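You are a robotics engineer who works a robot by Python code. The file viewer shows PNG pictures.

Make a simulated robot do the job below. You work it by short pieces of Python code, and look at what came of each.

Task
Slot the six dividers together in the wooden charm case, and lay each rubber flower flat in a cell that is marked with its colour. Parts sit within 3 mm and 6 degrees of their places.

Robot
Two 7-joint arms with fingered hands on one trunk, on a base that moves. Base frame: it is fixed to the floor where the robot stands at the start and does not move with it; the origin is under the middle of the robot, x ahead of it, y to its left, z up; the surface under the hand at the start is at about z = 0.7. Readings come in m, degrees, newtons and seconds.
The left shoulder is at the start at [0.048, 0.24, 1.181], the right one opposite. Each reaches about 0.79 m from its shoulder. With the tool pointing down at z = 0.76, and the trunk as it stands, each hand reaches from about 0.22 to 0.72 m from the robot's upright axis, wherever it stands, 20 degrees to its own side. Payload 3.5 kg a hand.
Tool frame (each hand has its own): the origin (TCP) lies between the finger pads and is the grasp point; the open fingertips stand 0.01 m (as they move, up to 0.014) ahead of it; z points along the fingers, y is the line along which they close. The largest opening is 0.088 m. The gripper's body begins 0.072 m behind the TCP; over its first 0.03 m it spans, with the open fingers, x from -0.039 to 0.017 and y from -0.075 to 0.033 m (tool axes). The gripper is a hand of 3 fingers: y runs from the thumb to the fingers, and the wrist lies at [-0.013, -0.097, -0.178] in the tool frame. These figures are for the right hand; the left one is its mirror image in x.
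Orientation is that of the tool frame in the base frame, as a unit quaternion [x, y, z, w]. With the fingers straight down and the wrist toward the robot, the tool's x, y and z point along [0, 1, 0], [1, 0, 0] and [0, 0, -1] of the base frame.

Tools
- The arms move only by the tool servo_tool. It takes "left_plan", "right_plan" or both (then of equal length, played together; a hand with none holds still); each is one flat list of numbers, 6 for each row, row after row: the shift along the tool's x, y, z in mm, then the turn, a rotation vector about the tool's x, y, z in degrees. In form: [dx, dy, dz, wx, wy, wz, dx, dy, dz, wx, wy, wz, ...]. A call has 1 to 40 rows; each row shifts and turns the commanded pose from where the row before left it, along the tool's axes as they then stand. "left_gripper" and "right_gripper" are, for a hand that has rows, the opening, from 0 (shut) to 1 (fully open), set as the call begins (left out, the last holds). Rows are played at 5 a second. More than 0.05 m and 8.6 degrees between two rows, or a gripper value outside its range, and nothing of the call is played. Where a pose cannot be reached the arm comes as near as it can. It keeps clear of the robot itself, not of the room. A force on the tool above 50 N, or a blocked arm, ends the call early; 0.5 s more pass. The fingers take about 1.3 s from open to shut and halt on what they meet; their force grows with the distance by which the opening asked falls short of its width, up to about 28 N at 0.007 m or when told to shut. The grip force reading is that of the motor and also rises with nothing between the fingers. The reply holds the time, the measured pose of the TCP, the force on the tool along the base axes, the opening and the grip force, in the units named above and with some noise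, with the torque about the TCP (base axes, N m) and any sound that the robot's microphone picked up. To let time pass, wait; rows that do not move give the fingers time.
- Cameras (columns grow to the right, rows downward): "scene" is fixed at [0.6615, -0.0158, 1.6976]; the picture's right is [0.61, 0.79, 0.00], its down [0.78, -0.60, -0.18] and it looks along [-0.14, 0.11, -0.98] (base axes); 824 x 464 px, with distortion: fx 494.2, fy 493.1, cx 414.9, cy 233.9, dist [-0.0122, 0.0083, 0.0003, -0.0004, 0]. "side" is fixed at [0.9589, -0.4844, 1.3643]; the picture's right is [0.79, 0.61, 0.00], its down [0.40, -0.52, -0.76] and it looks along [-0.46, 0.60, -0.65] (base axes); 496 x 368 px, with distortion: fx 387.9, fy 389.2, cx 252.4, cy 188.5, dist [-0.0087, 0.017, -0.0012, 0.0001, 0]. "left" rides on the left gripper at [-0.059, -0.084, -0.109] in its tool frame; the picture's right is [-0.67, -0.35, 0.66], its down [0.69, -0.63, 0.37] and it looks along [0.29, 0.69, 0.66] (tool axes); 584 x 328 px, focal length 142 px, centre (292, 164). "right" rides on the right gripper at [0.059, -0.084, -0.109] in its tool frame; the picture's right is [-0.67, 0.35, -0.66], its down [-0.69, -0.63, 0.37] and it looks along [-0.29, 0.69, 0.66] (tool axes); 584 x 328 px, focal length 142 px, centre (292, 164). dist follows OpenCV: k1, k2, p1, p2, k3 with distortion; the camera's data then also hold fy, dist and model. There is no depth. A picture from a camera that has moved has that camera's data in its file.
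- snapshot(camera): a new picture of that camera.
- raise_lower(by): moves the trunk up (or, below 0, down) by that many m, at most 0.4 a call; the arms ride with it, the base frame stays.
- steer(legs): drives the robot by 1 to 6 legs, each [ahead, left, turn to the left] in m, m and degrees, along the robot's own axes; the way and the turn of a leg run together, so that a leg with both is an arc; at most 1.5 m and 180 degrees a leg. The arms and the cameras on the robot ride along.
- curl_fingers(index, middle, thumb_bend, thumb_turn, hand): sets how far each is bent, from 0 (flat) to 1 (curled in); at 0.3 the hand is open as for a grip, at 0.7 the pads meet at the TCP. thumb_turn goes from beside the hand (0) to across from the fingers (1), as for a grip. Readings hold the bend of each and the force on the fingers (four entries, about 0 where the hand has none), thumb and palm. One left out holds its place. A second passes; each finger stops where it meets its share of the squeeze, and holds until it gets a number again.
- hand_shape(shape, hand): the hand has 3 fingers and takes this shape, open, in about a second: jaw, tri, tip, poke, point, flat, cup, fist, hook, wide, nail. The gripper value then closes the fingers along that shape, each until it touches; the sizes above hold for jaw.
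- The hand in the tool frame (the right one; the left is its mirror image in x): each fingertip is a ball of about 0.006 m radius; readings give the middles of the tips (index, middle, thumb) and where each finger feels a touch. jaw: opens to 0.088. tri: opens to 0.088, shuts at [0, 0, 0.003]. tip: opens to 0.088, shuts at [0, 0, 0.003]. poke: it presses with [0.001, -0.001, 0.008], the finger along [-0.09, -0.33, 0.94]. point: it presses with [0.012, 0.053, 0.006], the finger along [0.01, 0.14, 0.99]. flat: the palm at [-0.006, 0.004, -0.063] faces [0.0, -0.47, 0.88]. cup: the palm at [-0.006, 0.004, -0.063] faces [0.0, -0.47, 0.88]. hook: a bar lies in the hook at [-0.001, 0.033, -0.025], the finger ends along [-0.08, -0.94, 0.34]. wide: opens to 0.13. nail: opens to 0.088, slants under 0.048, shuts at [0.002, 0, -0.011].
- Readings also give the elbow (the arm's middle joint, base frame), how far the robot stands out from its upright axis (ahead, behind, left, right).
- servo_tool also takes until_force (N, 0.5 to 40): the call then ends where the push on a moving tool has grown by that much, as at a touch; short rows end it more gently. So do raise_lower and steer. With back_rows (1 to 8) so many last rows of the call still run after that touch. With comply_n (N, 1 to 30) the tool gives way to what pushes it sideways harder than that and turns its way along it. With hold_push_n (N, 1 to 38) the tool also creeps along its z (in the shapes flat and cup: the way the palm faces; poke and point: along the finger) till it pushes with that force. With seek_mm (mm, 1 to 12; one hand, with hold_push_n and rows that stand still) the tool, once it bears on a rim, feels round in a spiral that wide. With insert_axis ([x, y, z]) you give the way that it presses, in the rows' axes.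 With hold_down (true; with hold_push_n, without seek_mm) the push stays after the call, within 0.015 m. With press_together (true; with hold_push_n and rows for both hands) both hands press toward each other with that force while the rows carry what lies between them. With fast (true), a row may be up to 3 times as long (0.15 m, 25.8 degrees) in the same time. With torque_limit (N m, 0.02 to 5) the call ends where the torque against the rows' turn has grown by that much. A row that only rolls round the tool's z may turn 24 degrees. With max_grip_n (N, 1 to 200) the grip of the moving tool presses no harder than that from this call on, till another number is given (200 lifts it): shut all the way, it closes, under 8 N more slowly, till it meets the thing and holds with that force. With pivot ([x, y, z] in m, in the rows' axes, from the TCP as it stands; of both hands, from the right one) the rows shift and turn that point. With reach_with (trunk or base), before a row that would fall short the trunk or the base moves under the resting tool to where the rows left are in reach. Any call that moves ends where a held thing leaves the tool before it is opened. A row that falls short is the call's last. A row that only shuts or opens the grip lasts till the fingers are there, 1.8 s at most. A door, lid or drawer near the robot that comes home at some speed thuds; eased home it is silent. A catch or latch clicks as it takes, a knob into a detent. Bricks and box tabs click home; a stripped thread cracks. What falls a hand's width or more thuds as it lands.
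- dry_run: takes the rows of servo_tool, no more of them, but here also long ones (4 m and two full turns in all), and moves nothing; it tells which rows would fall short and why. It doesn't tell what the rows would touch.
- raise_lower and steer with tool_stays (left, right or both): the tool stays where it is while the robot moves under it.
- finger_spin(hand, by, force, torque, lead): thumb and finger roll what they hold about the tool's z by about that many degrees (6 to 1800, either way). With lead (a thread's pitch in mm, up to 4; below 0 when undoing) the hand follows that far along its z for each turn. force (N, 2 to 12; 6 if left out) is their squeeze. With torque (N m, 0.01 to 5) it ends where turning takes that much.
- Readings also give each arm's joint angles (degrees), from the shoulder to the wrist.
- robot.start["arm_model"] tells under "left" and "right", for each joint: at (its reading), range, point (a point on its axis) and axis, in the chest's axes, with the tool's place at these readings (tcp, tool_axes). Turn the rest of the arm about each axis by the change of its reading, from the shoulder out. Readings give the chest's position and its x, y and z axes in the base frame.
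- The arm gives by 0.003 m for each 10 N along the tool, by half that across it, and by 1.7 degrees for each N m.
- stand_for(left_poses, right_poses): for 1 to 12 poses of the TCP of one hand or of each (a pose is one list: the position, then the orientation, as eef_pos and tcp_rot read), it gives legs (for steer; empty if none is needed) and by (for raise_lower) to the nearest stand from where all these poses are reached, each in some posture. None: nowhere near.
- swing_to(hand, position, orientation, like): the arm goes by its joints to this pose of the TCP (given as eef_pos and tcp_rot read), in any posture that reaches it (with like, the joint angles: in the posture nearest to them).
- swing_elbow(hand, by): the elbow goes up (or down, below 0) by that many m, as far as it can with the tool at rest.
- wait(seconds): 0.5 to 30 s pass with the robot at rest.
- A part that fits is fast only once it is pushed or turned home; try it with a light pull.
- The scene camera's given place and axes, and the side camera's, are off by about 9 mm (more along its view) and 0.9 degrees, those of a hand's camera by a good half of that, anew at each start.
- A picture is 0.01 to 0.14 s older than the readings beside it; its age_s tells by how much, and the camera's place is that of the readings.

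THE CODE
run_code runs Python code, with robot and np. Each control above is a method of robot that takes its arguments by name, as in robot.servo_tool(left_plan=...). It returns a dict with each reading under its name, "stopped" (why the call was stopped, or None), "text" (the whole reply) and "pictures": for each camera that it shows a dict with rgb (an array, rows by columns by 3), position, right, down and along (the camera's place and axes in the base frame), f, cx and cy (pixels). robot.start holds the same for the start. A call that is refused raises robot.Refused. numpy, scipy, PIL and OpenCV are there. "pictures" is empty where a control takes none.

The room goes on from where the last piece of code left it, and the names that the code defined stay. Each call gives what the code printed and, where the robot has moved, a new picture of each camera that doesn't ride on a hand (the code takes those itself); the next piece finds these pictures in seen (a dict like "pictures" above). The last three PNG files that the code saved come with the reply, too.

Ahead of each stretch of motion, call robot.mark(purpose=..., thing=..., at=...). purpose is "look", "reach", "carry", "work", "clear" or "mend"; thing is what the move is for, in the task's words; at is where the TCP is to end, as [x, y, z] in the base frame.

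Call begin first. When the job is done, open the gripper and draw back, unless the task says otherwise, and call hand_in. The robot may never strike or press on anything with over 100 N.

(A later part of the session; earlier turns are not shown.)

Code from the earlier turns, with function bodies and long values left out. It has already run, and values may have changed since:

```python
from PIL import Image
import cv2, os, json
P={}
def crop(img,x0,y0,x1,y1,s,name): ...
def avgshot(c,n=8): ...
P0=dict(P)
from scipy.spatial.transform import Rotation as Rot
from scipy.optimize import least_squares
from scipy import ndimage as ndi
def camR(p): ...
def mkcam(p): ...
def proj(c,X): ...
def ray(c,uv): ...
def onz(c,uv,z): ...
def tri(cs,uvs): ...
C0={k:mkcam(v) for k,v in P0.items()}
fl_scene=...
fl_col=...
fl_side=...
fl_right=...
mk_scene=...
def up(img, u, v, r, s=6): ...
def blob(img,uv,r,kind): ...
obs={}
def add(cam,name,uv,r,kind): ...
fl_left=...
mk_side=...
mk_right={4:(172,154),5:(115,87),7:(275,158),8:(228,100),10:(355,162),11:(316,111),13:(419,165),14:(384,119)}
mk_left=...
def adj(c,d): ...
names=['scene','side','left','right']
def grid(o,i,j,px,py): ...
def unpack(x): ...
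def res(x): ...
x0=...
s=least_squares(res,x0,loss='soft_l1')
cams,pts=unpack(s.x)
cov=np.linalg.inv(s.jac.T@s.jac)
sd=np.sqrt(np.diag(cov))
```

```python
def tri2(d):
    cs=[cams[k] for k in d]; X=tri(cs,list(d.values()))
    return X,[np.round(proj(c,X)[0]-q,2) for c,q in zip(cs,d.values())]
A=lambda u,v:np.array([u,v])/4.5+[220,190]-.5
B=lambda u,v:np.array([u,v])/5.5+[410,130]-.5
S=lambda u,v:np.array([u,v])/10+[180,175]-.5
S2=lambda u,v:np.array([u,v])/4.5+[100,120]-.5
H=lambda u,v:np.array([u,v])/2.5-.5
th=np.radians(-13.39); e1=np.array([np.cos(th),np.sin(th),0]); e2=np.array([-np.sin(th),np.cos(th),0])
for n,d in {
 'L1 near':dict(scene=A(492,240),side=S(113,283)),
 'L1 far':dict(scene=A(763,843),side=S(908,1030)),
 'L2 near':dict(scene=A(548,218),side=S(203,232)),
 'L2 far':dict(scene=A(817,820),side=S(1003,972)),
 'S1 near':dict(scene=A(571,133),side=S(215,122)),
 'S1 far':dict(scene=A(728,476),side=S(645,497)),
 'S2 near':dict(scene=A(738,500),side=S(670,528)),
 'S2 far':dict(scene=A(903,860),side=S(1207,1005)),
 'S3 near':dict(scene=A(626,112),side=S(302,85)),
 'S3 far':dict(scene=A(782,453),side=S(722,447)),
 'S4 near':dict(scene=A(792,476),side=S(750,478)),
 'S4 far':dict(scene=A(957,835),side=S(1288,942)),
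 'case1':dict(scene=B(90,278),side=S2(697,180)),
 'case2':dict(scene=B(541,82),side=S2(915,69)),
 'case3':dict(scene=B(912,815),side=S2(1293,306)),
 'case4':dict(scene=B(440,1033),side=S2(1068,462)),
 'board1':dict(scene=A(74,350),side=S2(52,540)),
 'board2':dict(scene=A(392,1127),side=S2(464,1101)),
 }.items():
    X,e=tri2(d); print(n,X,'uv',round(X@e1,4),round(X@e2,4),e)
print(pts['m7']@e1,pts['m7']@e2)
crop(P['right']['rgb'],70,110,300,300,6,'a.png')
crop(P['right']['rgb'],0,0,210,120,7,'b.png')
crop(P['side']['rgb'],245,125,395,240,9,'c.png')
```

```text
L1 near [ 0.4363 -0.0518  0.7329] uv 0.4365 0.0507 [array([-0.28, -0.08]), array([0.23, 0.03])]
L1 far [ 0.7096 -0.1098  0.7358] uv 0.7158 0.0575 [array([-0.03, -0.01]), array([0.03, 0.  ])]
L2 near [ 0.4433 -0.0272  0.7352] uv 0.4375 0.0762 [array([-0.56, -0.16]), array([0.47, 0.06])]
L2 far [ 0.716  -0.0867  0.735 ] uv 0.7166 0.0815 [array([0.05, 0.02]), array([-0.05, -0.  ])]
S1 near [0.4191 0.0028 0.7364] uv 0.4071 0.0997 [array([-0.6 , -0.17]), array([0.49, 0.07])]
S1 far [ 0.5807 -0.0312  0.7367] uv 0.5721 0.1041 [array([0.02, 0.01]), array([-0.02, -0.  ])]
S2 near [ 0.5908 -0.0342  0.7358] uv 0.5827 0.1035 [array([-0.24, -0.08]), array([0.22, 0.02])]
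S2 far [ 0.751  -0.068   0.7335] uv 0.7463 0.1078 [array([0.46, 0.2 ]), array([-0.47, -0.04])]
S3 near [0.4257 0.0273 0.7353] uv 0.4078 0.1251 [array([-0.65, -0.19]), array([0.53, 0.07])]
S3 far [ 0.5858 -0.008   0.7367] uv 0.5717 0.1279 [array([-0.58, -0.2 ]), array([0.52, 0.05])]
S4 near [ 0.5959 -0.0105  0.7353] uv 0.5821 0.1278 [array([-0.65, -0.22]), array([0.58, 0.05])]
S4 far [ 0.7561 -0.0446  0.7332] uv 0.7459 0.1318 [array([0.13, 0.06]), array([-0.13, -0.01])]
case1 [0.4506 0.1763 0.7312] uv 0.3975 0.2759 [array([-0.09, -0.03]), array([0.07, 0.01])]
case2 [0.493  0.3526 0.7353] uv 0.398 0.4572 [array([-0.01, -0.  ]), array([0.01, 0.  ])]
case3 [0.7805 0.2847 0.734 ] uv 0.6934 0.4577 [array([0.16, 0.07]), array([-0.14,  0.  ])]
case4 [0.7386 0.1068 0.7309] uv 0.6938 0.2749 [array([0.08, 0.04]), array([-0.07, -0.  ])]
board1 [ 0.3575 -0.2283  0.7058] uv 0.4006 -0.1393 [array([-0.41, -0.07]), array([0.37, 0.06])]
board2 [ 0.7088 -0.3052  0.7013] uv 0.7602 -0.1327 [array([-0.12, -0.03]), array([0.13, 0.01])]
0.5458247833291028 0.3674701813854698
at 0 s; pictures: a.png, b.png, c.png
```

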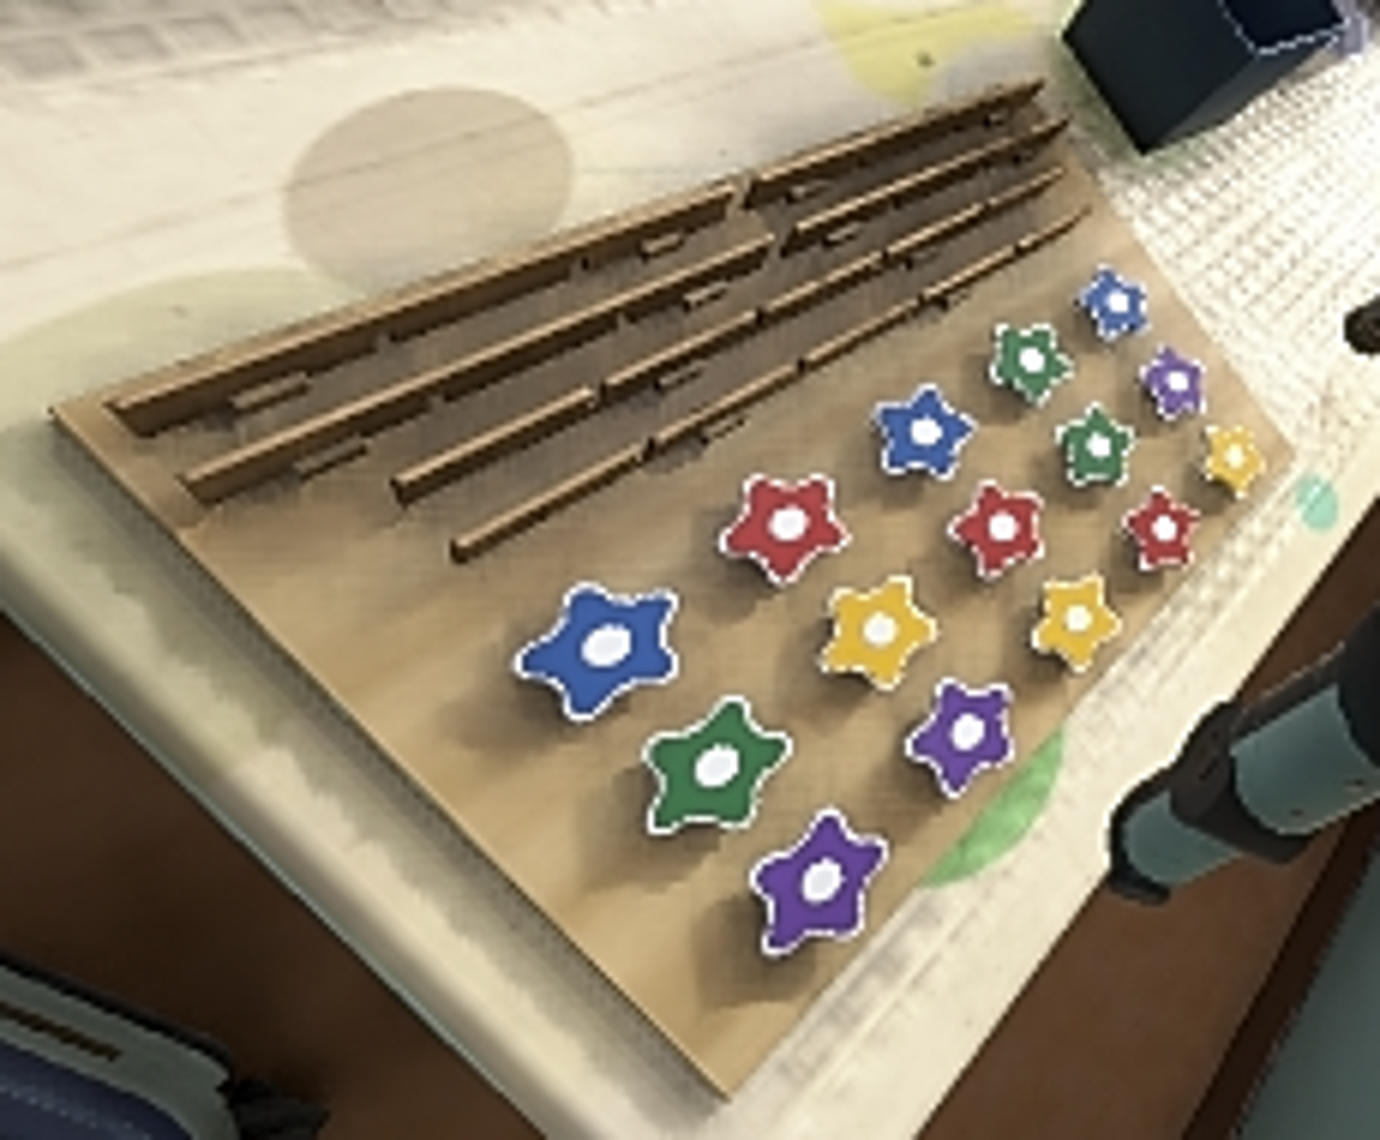

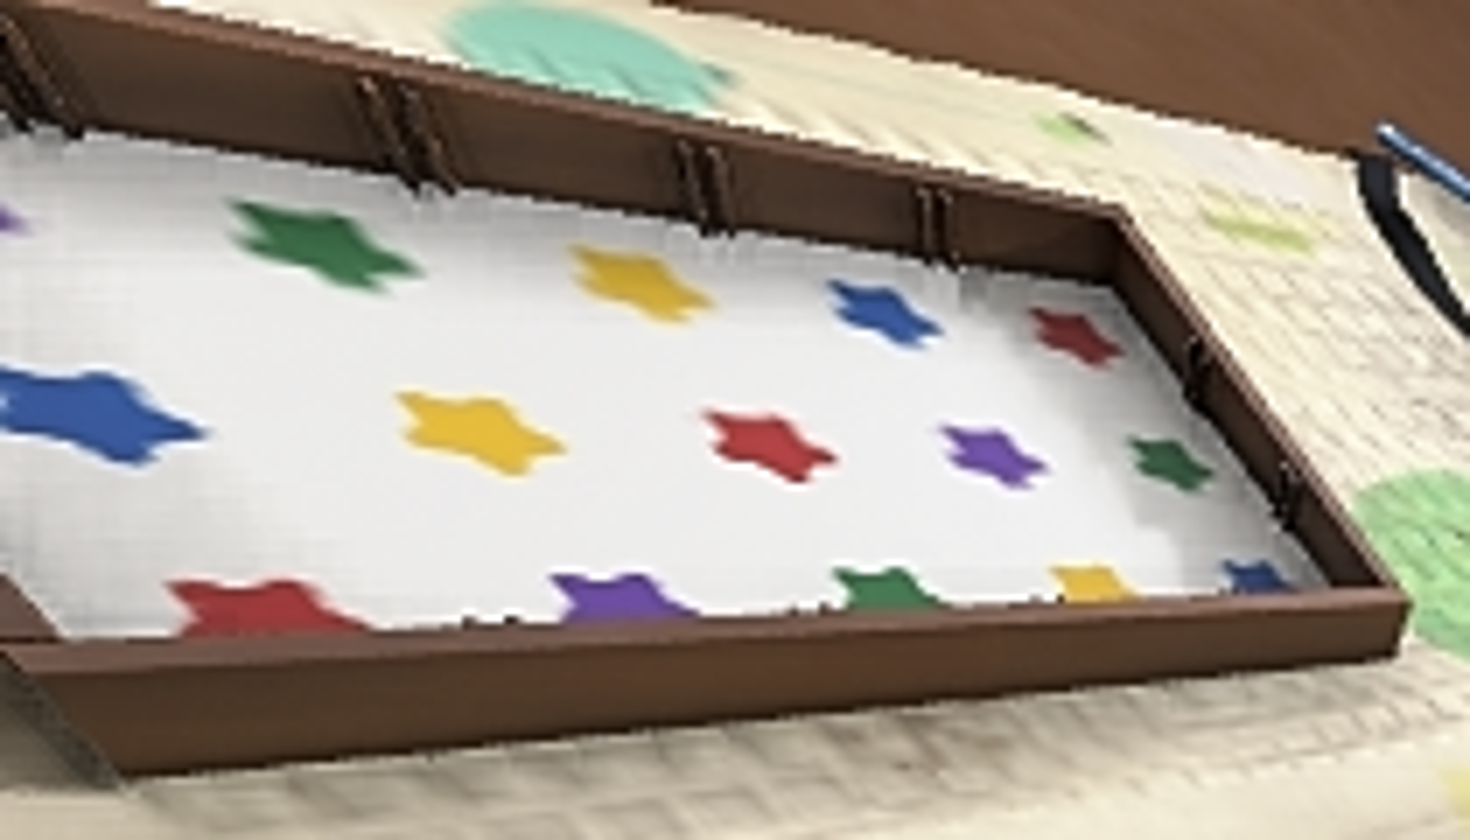

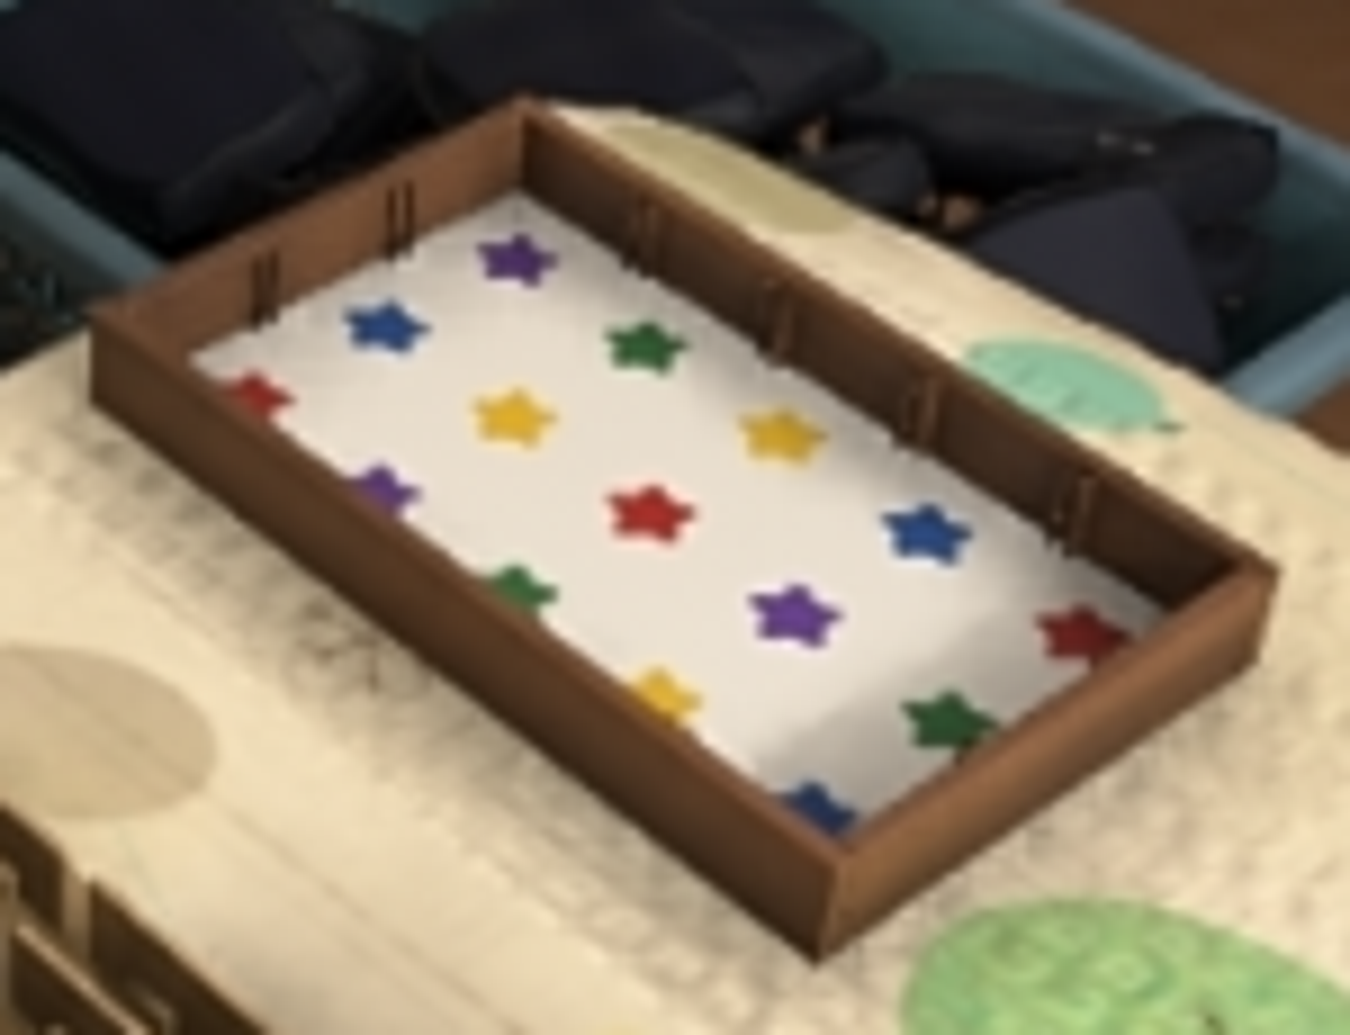

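```python
def rect(c,O,ex,ey,xr,yr,res=0.00025,interp=cv2.INTER_CUBIC):
    xs=np.arange(xr[0],xr[1],res); ys=np.arange(yr[1],yr[0],-res)
    X,Y=np.meshgrid(xs,ys); W=np.array(O)+X[...,None]*ex+Y[...,None]*ey
    uv=proj(c,W.reshape(-1,3)).reshape(X.shape+(2,)).astype(np.float32)
    behind=((W-c['t'])@c['R'][:,2])<=0
    im=cv2.remap(c['rgb'],uv[...,0],uv[...,1],interp); im[behind]=0
    return im
def ticks(im,xr,yr,res,step=0.01,col=(0,255,255)):
    im=np.ascontiguousarray(im)
    for x in np.arange(np.ceil(xr[0]/step)*step,xr[1],step):
        u=int(round((x-xr[0])/res)); cv2.line(im,(u,0),(u,8),col,1); cv2.line(im,(u,im.shape[0]-8),(u,im.shape[0]),col,1)
        if abs(x/(2*step)-round(x/(2*step)))<.01: cv2.putText(im,'%d'%round(x*1e3),(u-10,20),0,.35,col,1)
    for y in np.arange(np.ceil(yr[0]/step)*step,yr[1],step):
        v=int(round((yr[1]-y)/res)); cv2.line(im,(0,v),(8,v),col,1); cv2.putText(im,'%d'%round(y*1e3),(10,v+4),0,.35,col,1)
    return im
def gam(im,g=0.7): return (255*(im/255.)**g).astype(np.uint8)
ez=np.array([0,0,1.])
F=np.array([pts['f%d'%i] for i in range(15)])
d=(F[12:]-F[:3]).mean(0); thb=np.arctan2(d[1],d[0]); print(np.degrees(thb),np.linalg.norm(d)/4,np.linalg.norm((F[2::3]-F[::3]).mean(0))/2)
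b1=np.array([np.cos(thb),np.sin(thb),0]); b2=np.array([-np.sin(thb),np.cos(thb),0])
Ob=F.mean(0)*[1,1,0]; print(Ob)
xr=(-.19,.19); yr=(.1,.22)
ims=[ticks(gam(rect(cams[c],Ob+ez*0.7355,b1,b2,xr,yr,.00027)),xr,yr,.00027) for c in ['scene','right','left']]
Image.fromarray(np.vstack(ims)).save('a.png')
Oc=pts['m7']*[1,1,0]
xr=(-.16,.16); yr=(-.1,.1)
ims=[ticks(gam(rect(cams['scene'],Oc+ez*z,e1,e2,xr,yr,.00025)),xr,yr,.00025) for z in [0.703,0.733]]
Image.fromarray(np.vstack(ims)).save('b.png')
xr=(-.16,.16); yr=(-.09,.09)
ims=[ticks(gam(rect(cams[c],Ob+ez*0.7177,b1,b2,xr,yr,.00025),1),xr,yr,.00025) for c in ['scene','side']]
Image.fromarray(np.vstack(ims)).save('c.png')
```

```text
-12.245866195416763 0.06398984695868466 0.054967231110744766
[ 0.5515 -0.1837  0.    ]
at 0 s; pictures: a.png, b.png, c.png
```

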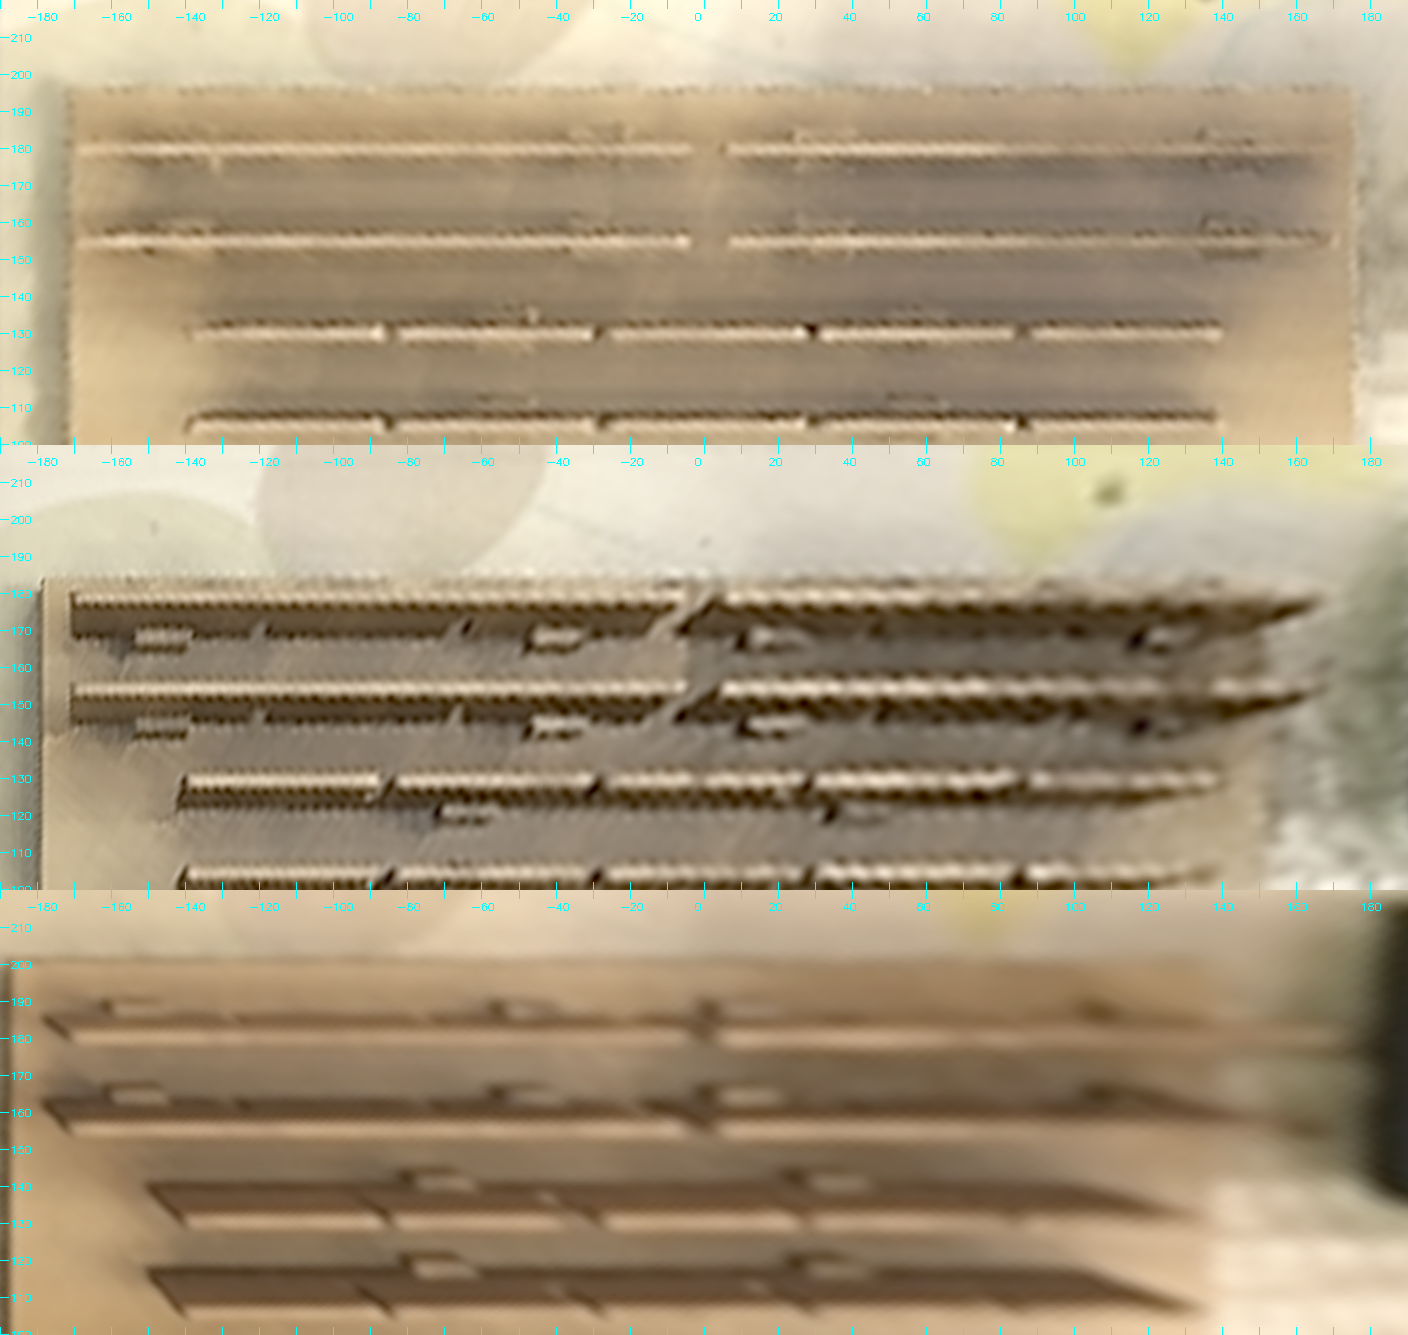

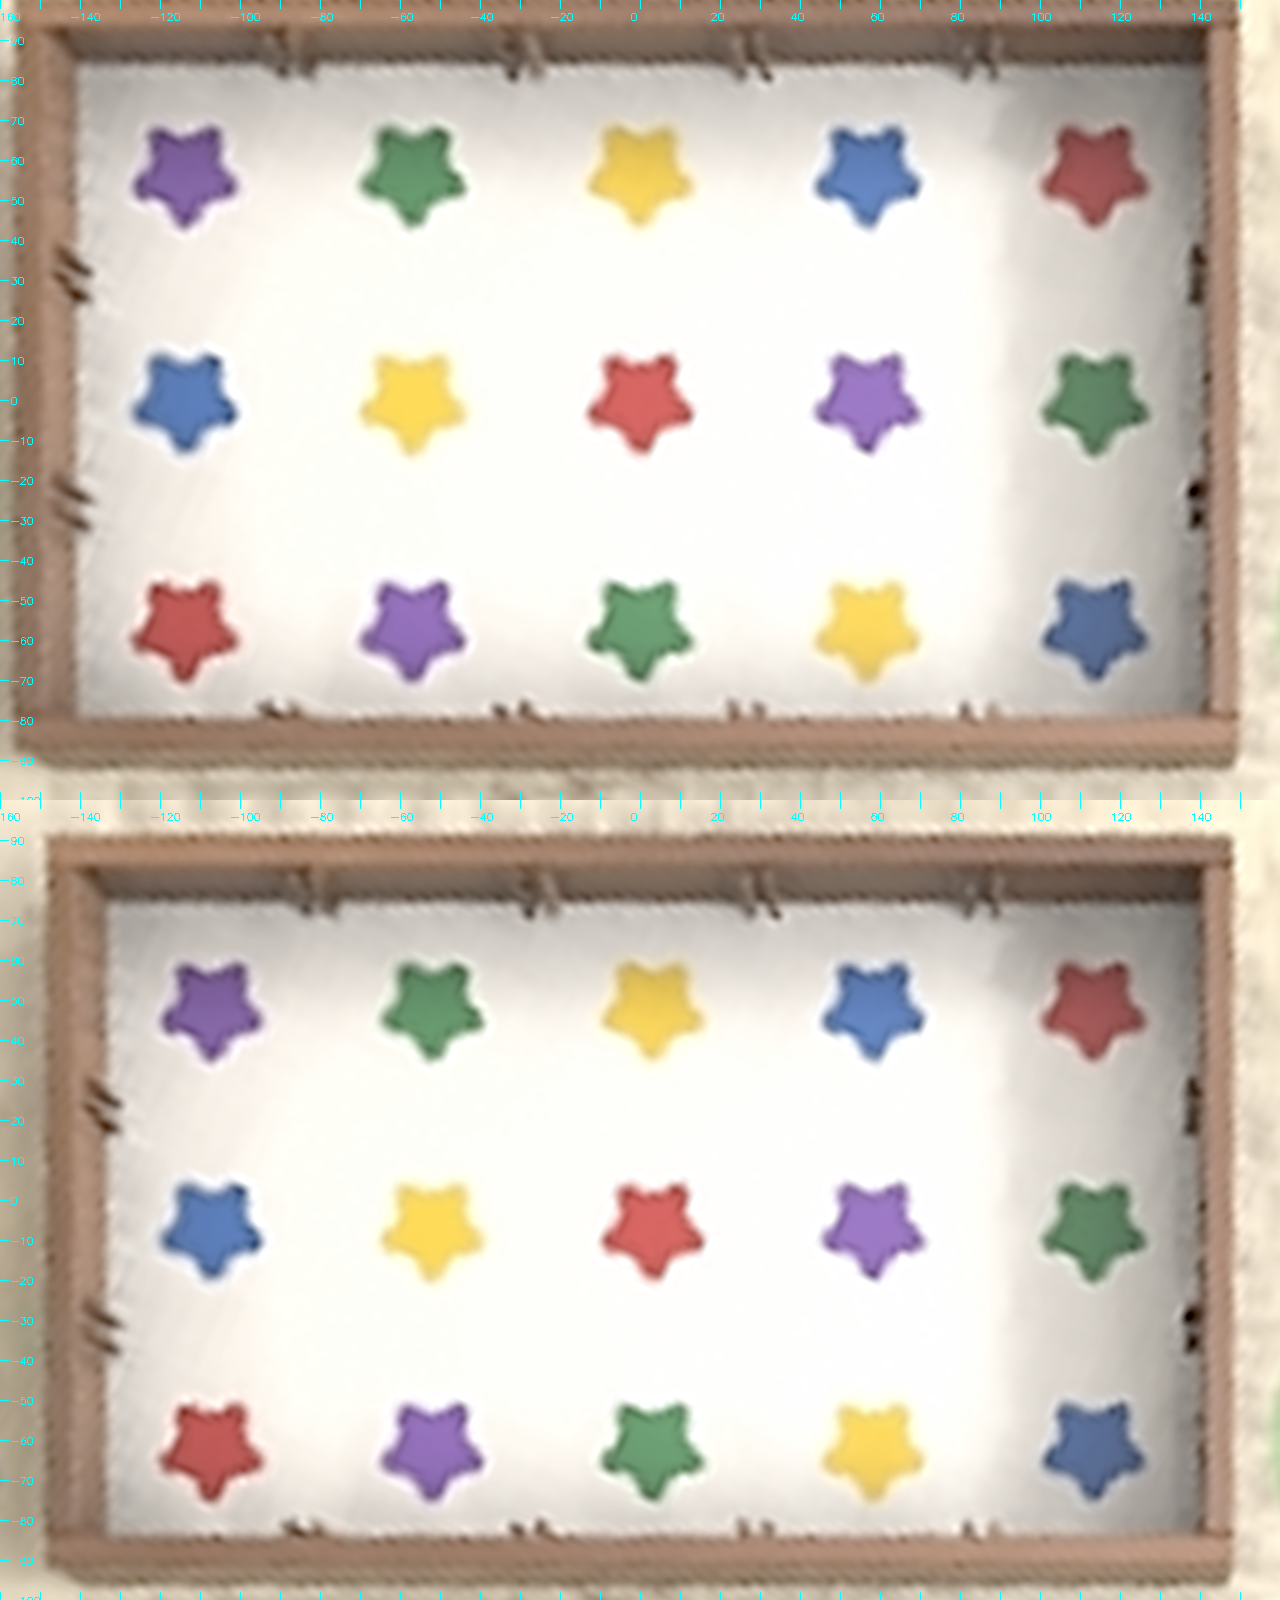

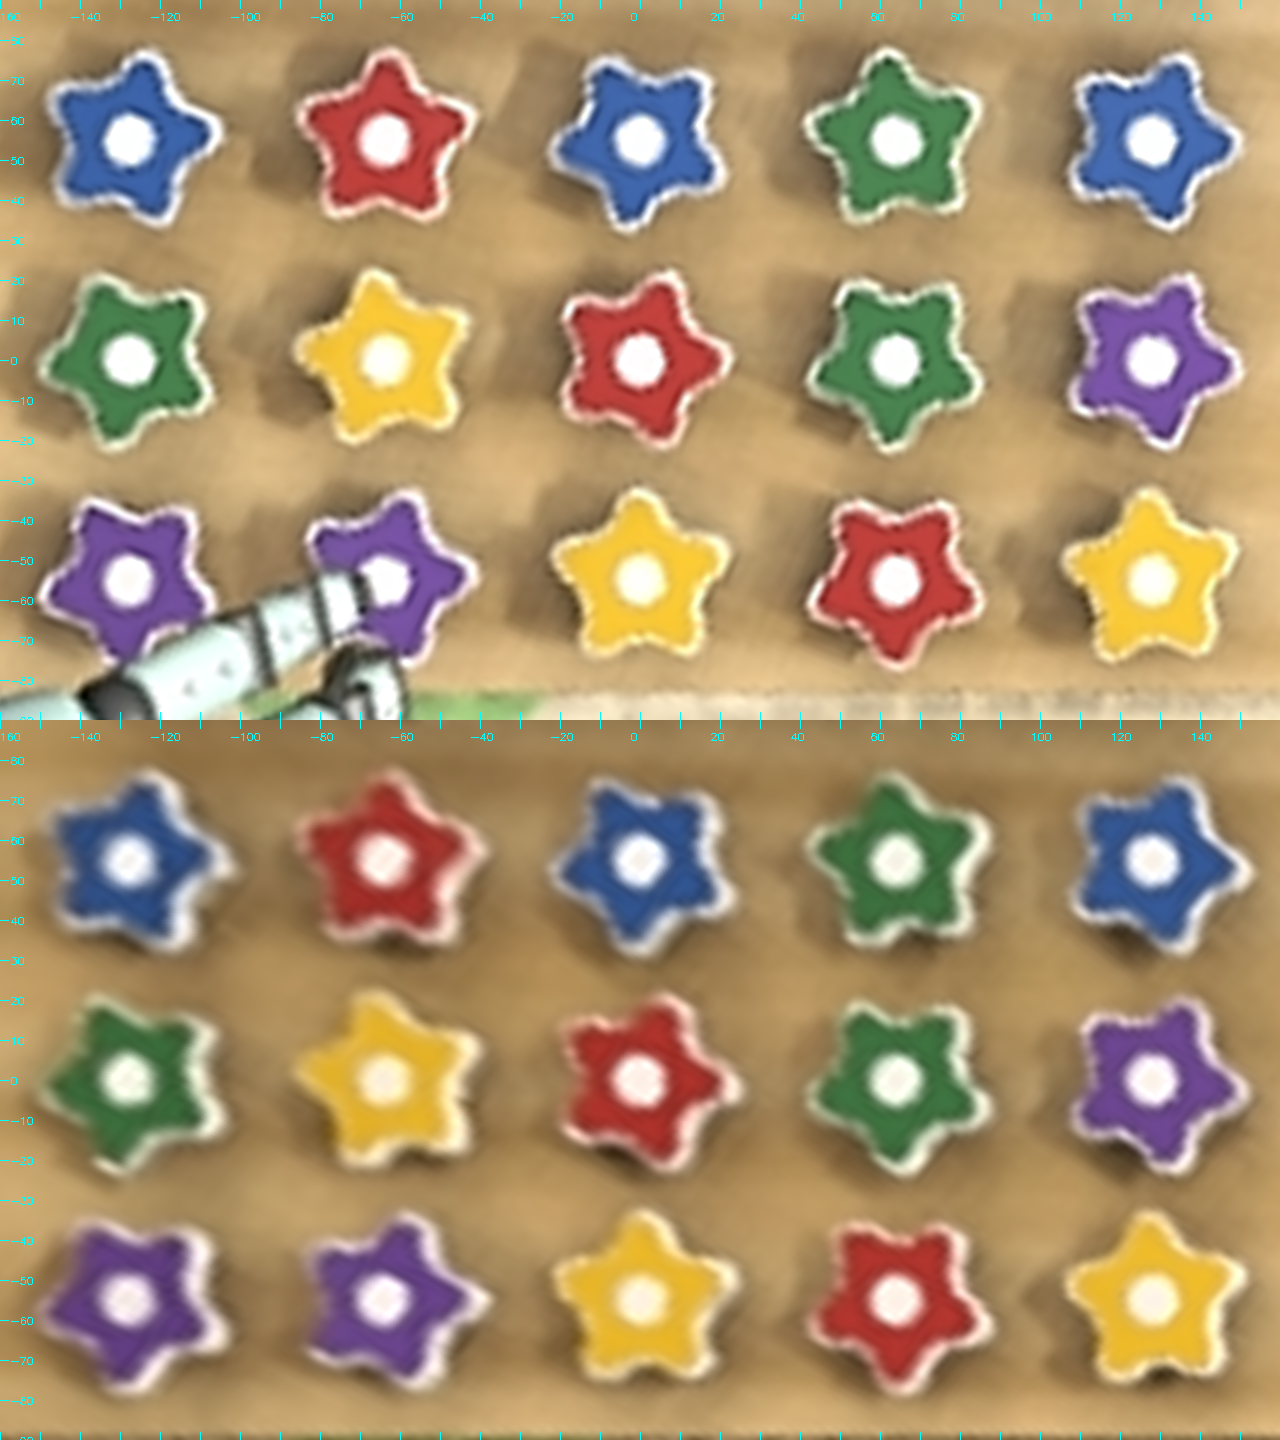

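```python
def Rphi(phi):
    p=np.radians(phi); return np.array([[-np.sin(p),np.cos(p),0],[np.cos(p),np.sin(p),0],[0,0,-1.]]).T
def pose(p,R): return list(map(float,p))+list(map(float,Rot.from_matrix(R).as_quat()))
Bp=lambda u,v,z:Ob+u*b1+v*b2+z*ez
Cp=lambda u,v,z:Oc+u*e1+v*e2+z*ez
ps=[pose(Bp(0,.105,.728),Rphi(-102.2)),pose(Cp(0,.0285,.728),Rphi(-103.4)),pose(Bp(.087,.155,.728),Rphi(-102.2)),pose(Bp(-.087,.155,.728),Rphi(-102.2)),
 pose(Cp(.0855,0,.728),Rphi(-13.4)),pose(Cp(-.0855,0,.728),Rphi(-13.4)),pose(Bp(.128,-.055,.715),Rphi(-58)),pose(Bp(-.128,-.055,.715),Rphi(-58)),pose(Cp(.114,.057,.715),Rphi(-58)),pose(Cp(-.114,.057,.715),Rphi(-58)),pose(Bp(.128,-.055,.79),Rphi(-94)),pose(Cp(.114,.057,.79),Rphi(-94))]
print(robot.stand_for(left_poses=ps))
for p in ps: print(np.round(p[:3],3),robot.stand_for(left_poses=[p]).get('text'))
print('table edge',onz(cams['scene'],[[230,258],[430,170],[510,131]],0.70)@e1)
for z in (0.1,0.2,0.3): print('base front',z,onz(cams['scene'],[[280,231],[365,190]],z))
crop(P['side']['rgb'],0,60,260,368,4,'a.png')
crop(P['left']['rgb'],380,0,584,140,7,'b.png')
```

```text
{'stopped': None, 'text': 'legs: [[0.075, 0.075, 0.0], [0.0, 0.0, -60.0]]\nby: -0.1', 'legs': [[0.075, 0.075, 0.0], [0.0, 0.0, -60.0]], 'by': -0.1, 'pictures': {}}
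[ 0.574 -0.081  0.728] legs: [[0.075, 0.0, 0.0]]
by: -0.2
[0.623 0.259 0.728] legs: [[0.075, 0.0, 0.0]]
by: -0.2
[ 0.669 -0.051  0.728] legs: [[0.075, 0.0, 0.0], [0.0, 0.0, -15.0]]
by: -0.2
[ 0.499 -0.014  0.728] legs: []
by: -0.2
[0.699 0.211 0.728] legs: []
by: -0.2
[0.533 0.251 0.728] legs: []
by: -0.1
[ 0.665 -0.265  0.715] legs: [[0.075, -0.075, 0.0], [0.0, 0.0, -15.0]]
by: -0.2
[ 0.415 -0.21   0.715] legs: [[0.0, -0.075, 0.0]]
by: -0.1
[0.74  0.26  0.715] legs: [[0.15, 0.075, 0.0]]
by: -0.2
[0.518 0.313 0.715] legs: []
by: -0.1
[ 0.665 -0.265  0.79 ] legs: [[0.15, -0.075, 0.0], [0.0, 0.0, -15.0]]
by: -0.2
[0.74 0.26 0.79] legs: [[0.15, 0.075, 0.0]]
by: -0.2
table edge [0.3772 0.3732 0.3637]
base front 0.1 [[ 0.1569 -0.18    0.1   ]
 [ 0.2142  0.1221  0.1   ]]
base front 0.2 [[ 0.1889 -0.1695  0.2   ]
 [ 0.2425  0.1135  0.2   ]]
base front 0.3 [[ 0.221  -0.159   0.3   ]
 [ 0.2709  0.1049  0.3   ]]
at 0 s; pictures: scene, side, a.png, b.png
```

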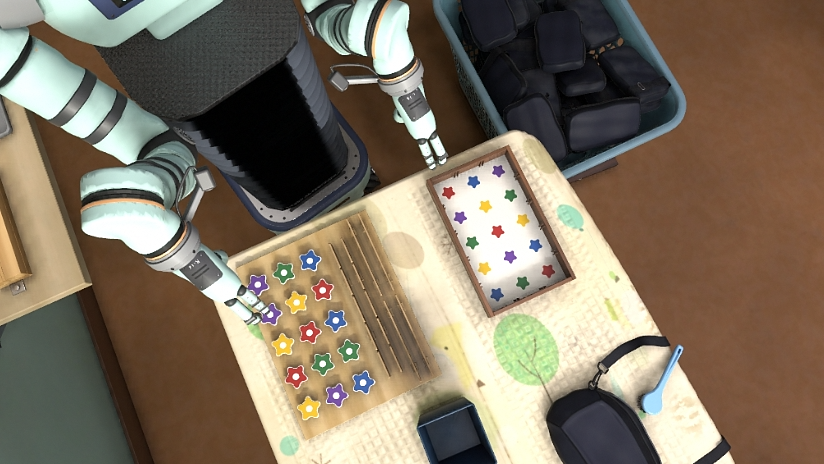

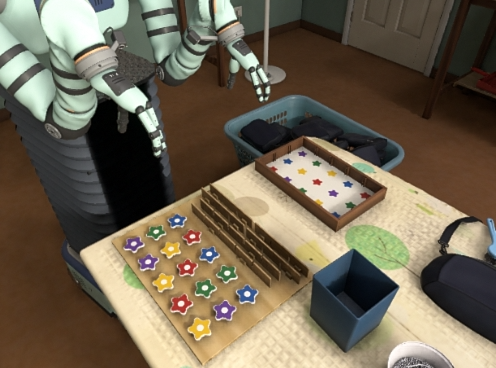

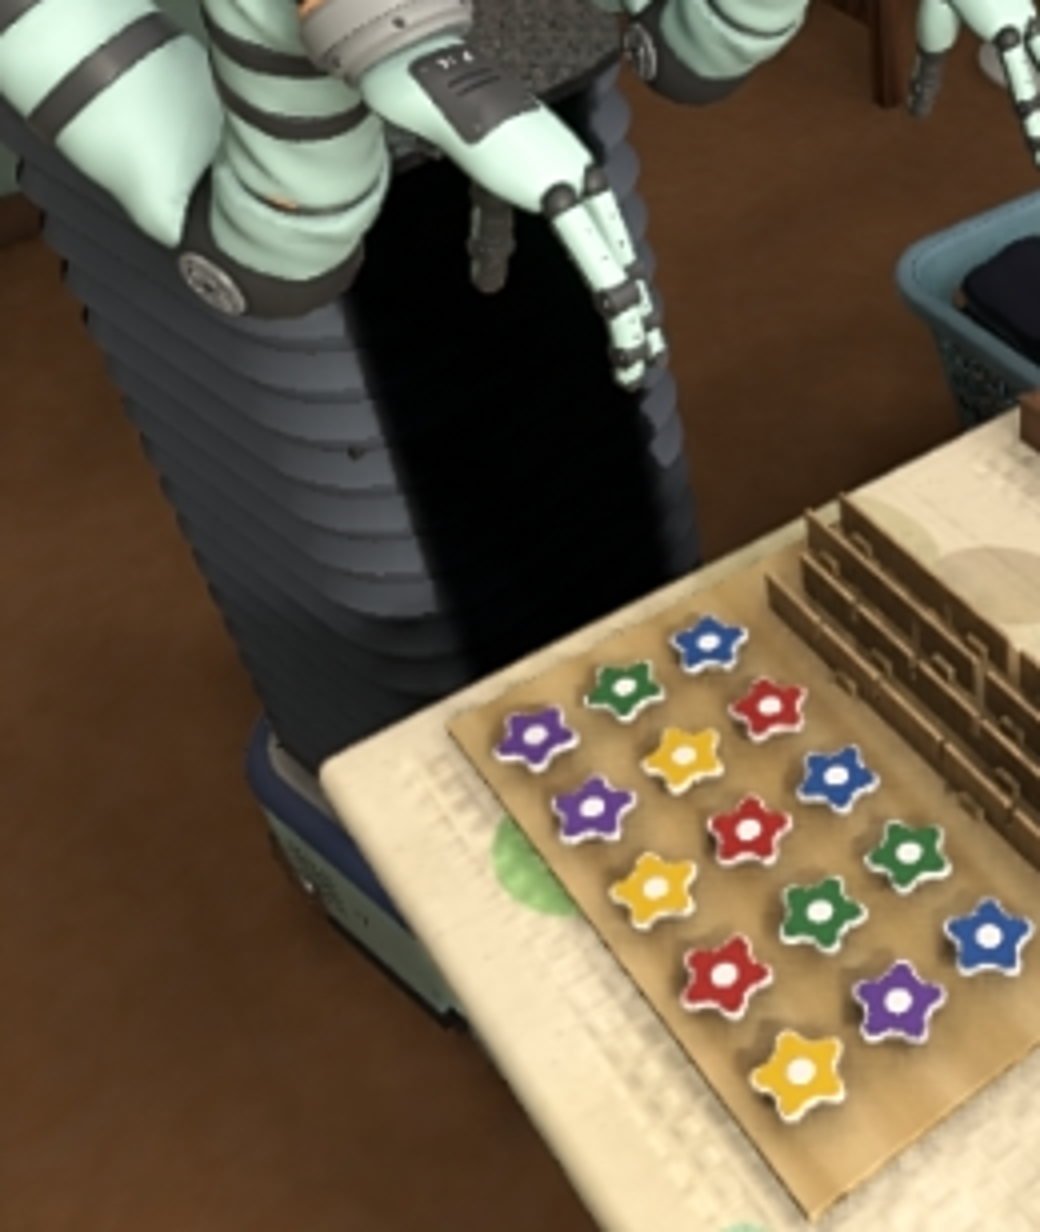

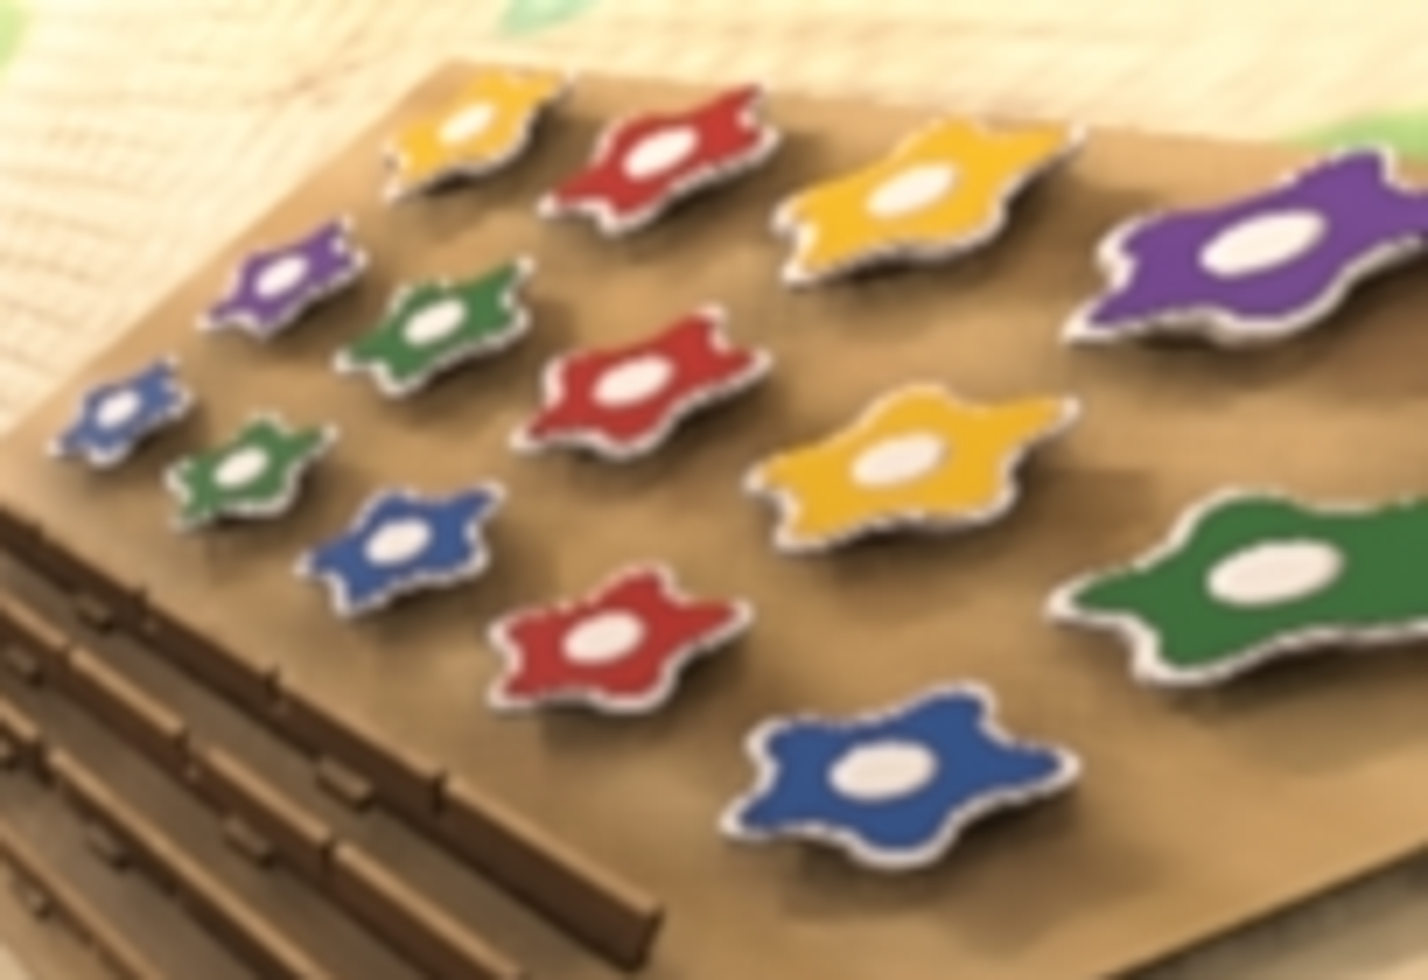

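```python
AM=robot.start['arm_model']
def rodr(a,t):
    K=np.array([[0,-a[2],a[1]],[a[2],0,-a[0]],[-a[1],a[0],0]]); return np.eye(3)+np.sin(t)*K+(1-np.cos(t))*K@K
ARM={}
for h in AM:
    m=AM[h]; ax=np.array(m['axis']); ax/=np.linalg.norm(ax,axis=1,keepdims=True)
    ARM[h]=dict(q0=np.radians(m['at']),ax=ax,pt=np.array(m['point']),tcp=np.array(m['tcp']),R=np.array(m['tool_axes']).T,rng=np.radians(m['range']))
def fk(h,q,jac=False):
    a=ARM[h]; R=np.eye(3); t=np.zeros(3); axs=[];ps=[]
    for i in range(7):
        axs.append(R@a['ax'][i]); ps.append(R@a['pt'][i]+t)
        Ri=rodr(a['ax'][i],q[i]-a['q0'][i]); t=R@(a['pt'][i]-Ri@a['pt'][i])+t; R=R@Ri
    p=R@a['tcp']+t; Rt=R@a['R']
    if not jac: return p,Rt,np.array(ps)
    J=np.array([np.r_[np.cross(axs[i],p-ps[i]),axs[i]] for i in range(7)]).T
    return p,Rt,np.array(ps),J
def ik(h,p,R,q,it=80):
    a=ARM[h]; q=q.copy(); mid=a['rng'].mean(1); hw=(a['rng'][:,1]-a['rng'][:,0])/2
    for k in range(it):
        pp,RR,ps,J=fk(h,q,True)
        e=np.r_[p-pp,Rot.from_matrix(R@RR.T).as_rotvec()*0.3]; J=J*np.array([1,1,1,.3,.3,.3])[:,None]
        Ji=J.T@np.linalg.inv(J@J.T+1e-4*np.eye(6))
        g=-((q-mid)/hw)**5*0.3*(k<it-10)
        dq=Ji@e+(np.eye(7)-Ji@J)@g
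        dq*=min(1,0.25/np.abs(dq).max()); q=np.clip(q+dq,a['rng'][:,0],a['rng'][:,1])
    marg=np.degrees(np.minimum(q-a['rng'][:,0],a['rng'][:,1]-q))
    return q,np.linalg.norm(e),marg,ps
Rc0=np.array(robot.start['chest axes']).T; pc0=np.array(robot.start['chest position'])
tests=[(Bp(0,.105,.728),-102.2),(Cp(0,.0285,.728),-103.4),(Bp(.087,.155,.728),-102.2),(Bp(-.087,.18,.78),-102.2),(Cp(.0855,0,.728),-13.4),(Cp(-.0855,0,.78),-13.4),(Bp(.128,-.055,.715),-58),(Bp(-.128,-.055,.715),-58),(Cp(.114,.057,.715),-58),(Cp(-.114,.057,.76),-58)]
def evalstand(x,y,hd,by,verbose=False):
    Rz=Rot.from_euler('z',hd,degrees=True).as_matrix(); Rc=Rz@Rc0; pc=Rz@pc0+[x,y,by]
    out=[]
    for p,phi in tests:
        q,e,m,ps=ik('left',Rc.T@(p-pc),Rc.T@Rphi(phi),np.radians([40,30,-20,80,40,-110,50]),50)
        out.append((e,m.min(),np.degrees(q[3])))
        if verbose: print(np.round(p,3),phi,round(e,4),np.round(np.degrees(q)),'elbow',np.round(Rc@ps[3]+pc,3))
    o=np.array(out); return round(o[:,0].max(),4),round(o[:,1].min()),round(o[:,2].min()),round(o[:,2].max())
for x,y,hd in [(0.1,0,-13),(0.12,-0.05,-13),(0.12,-0.1,-13),(0.12,0,-25),(0.12,-0.05,-25),(0.12,0.05,-35),(0.12,0,-35)]:
    print(x,y,hd,[evalstand(x,y,hd,by) for by in (-0.05,-0.12,-0.2)])
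```

```text
0.1 0 -13 [(np.float64(0.043), 14, 18, 128), (np.float64(0.0072), 9, 16, 135), (np.float64(0.0), 4, 36, 140)]
0.12 -0.05 -13 [(np.float64(0.0), 16, 35, 128), (np.float64(0.0), 9, 53, 135), (np.float64(0.0), 5, 63, 139)]
0.12 -0.1 -13 [(np.float64(0.0), 22, 34, 122), (np.float64(0.0), 14, 52, 130), (np.float64(0.0), 10, 62, 134)]
0.12 0 -25 [(np.float64(0.0), 8, 46, 136), (np.float64(0.005), 0, 60, 144), (np.float64(0.0437), 0, 70, 144)]
0.12 -0.05 -25 [(np.float64(0.0), 12, 61, 132), (np.float64(0.0), 4, 72, 140), (np.float64(0.0033), 0, 79, 144)]
0.12 0.05 -35 [(np.float64(0.0), 2, 49, 142), (np.float64(0.0649), 0, 62, 144), (np.float64(0.1113), 0, 71, 144)]
0.12 0 -35 [(np.float64(0.0), 6, 65, 138), (np.float64(0.0281), 0, 76, 144), (np.float64(0.0684), 0, 84, 144)]
at 0 s; pictures: none, as the robot has not moved
```

```python
print(evalstand(0.10,-0.085,-15,-0.07,True))
print(evalstand(0.10,-0.085,-15,-0.10,True))
print(evalstand(0.10,-0.085,-18,-0.07,True))
import inspect
print([m for m in dir(robot) if not m.startswith('_')])
```

```text
[ 0.574 -0.081  0.728] -102.2 0.0 [ 35.  35. -33.  88.  99. -85. -30.] elbow [0.412 0.222 0.903]
[0.623 0.259 0.728] -103.4 0.0 [  24.   53.   -5.   60.  127. -115.  -65.] elbow [0.374 0.329 0.949]
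[ 0.669 -0.051  0.728] -102.2 0.0 [ 45.  28. -22.  60. 103. -95. -46.] elbow [0.447 0.172 0.925]
[0.505 0.011 0.78 ] -102.2 0.0 [ 22.  54. -27. 115. 107. -84. -24.] elbow [0.363 0.33  0.94 ]
[0.699 0.211 0.728] -13.4 0.0 [ 14.  48.  -5.  88.  61. -65.  27.] elbow [0.333 0.328 0.915]
[0.533 0.251 0.78 ] -13.4 0.0 [-20.  45.  19. 124.  67. -76.  31.] elbow [0.17 0.37 0.92]
[ 0.665 -0.265  0.715] -58 0.0 [ 59.  10. -47.  51.  61. -55.  13.] elbow [0.453 0.049 0.944]
[ 0.415 -0.21   0.715] -58 0.0 [ 25.  17. -56. 113.  35. -87.  52.] elbow [0.335 0.158 0.837]
[0.74  0.26  0.715] -58 0.0 [ 38.  43.   9.  36.  94. -87. -54.] elbow [0.43  0.269 0.952]
[0.518 0.313 0.76 ] -58 0.0 [-18.  51.  25.  99. 112. -86. -35.] elbow [0.191 0.388 0.942]
(np.float64(0.0), 20, 36, 124)
[ 0.574 -0.081  0.728] -102.2 0.0 [ 37.  37. -33.  92. 101. -87. -25.] elbow [0.421 0.229 0.885]
[0.623 0.259 0.728] -103.4 0.0 [  23.   58.   -6.   65.  132. -115.  -61.] elbow [0.371 0.343 0.934]
[ 0.669 -0.051  0.728] -102.2 0.0 [ 46.  31. -23.  65. 106. -97. -40.] elbow [0.452 0.183 0.904]
[0.505 0.011 0.78 ] -102.2 0.0 [ 24.  57. -26. 118. 110. -85. -20.] elbow [0.373 0.336 0.926]
[0.699 0.211 0.728] -13.4 0.0 [ 14.  50.  -3.  91.  64. -71.  30.] elbow [0.335 0.333 0.891]
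[0.533 0.251 0.78 ] -13.4 0.0 [-20.  47.  23. 127.  72. -82.  34.] elbow [0.176 0.376 0.897]
[ 0.665 -0.265  0.715] -58 0.0 [ 59.  12. -45.  57.  61. -61.  17.] elbow [0.458 0.057 0.918]
[ 0.415 -0.21   0.715] -58 0.0 [ 28.  17. -56. 117.  40. -94.  56.] elbow [0.349 0.154 0.814]
[0.74  0.26  0.715] -58 0.0 [ 36.  45.   9.  44.  97. -91. -46.] elbow [0.422 0.281 0.922]
[0.518 0.313 0.76 ] -58 0.0 [-19.  53.  28. 103. 115. -89. -31.] elbow [0.191 0.394 0.921]
(np.float64(0.0), 17, 44, 127)
[ 0.574 -0.081  0.728] -102.2 0.0 [ 32.  38. -31.  92.  99. -84. -29.] elbow [0.418 0.227 0.903]
[0.623 0.259 0.728] -103.4 0.0 [  18.   55.   -1.   62.  128. -114.  -65.] elbow [0.374 0.332 0.949]
[ 0.669 -0.051  0.728] -102.2 0.0 [ 42.  32. -21.  65. 104. -94. -44.] elbow [0.451 0.181 0.92 ]
[0.505 0.011 0.78 ] -102.2 0.0 [ 17.  57. -23. 117. 106. -83. -24.] elbow [0.367 0.333 0.944]
[0.699 0.211 0.728] -13.4 0.0 [  9.  50.  -2.  90.  61. -64.  28.] elbow [0.334 0.332 0.918]
[0.533 0.251 0.78 ] -13.4 0.0 [-24.  40.  24. 125.  68. -78.  28.] elbow [0.167 0.357 0.913]
[ 0.665 -0.265  0.715] -58 0.0 [ 55.  13. -44.  57.  58. -58.  16.] elbow [0.459 0.056 0.933]
[ 0.415 -0.21   0.715] -58 0.0 [ 22.  18. -54. 115.  34. -88.  53.] elbow [0.337 0.157 0.834]
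[0.74  0.26  0.715] -58 0.0 [ 32.  46.  12.  42.  96. -88. -51.] elbow [0.427 0.274 0.943]
[0.518 0.313 0.76 ] -58 0.0 [-22.  48.  30. 100. 113. -88. -36.] elbow [0.191 0.379 0.938]
(np.float64(0.0), 19, 42, 125)
['Refused', 'start']
at 0 s; pictures: none, as the robot has not moved
```

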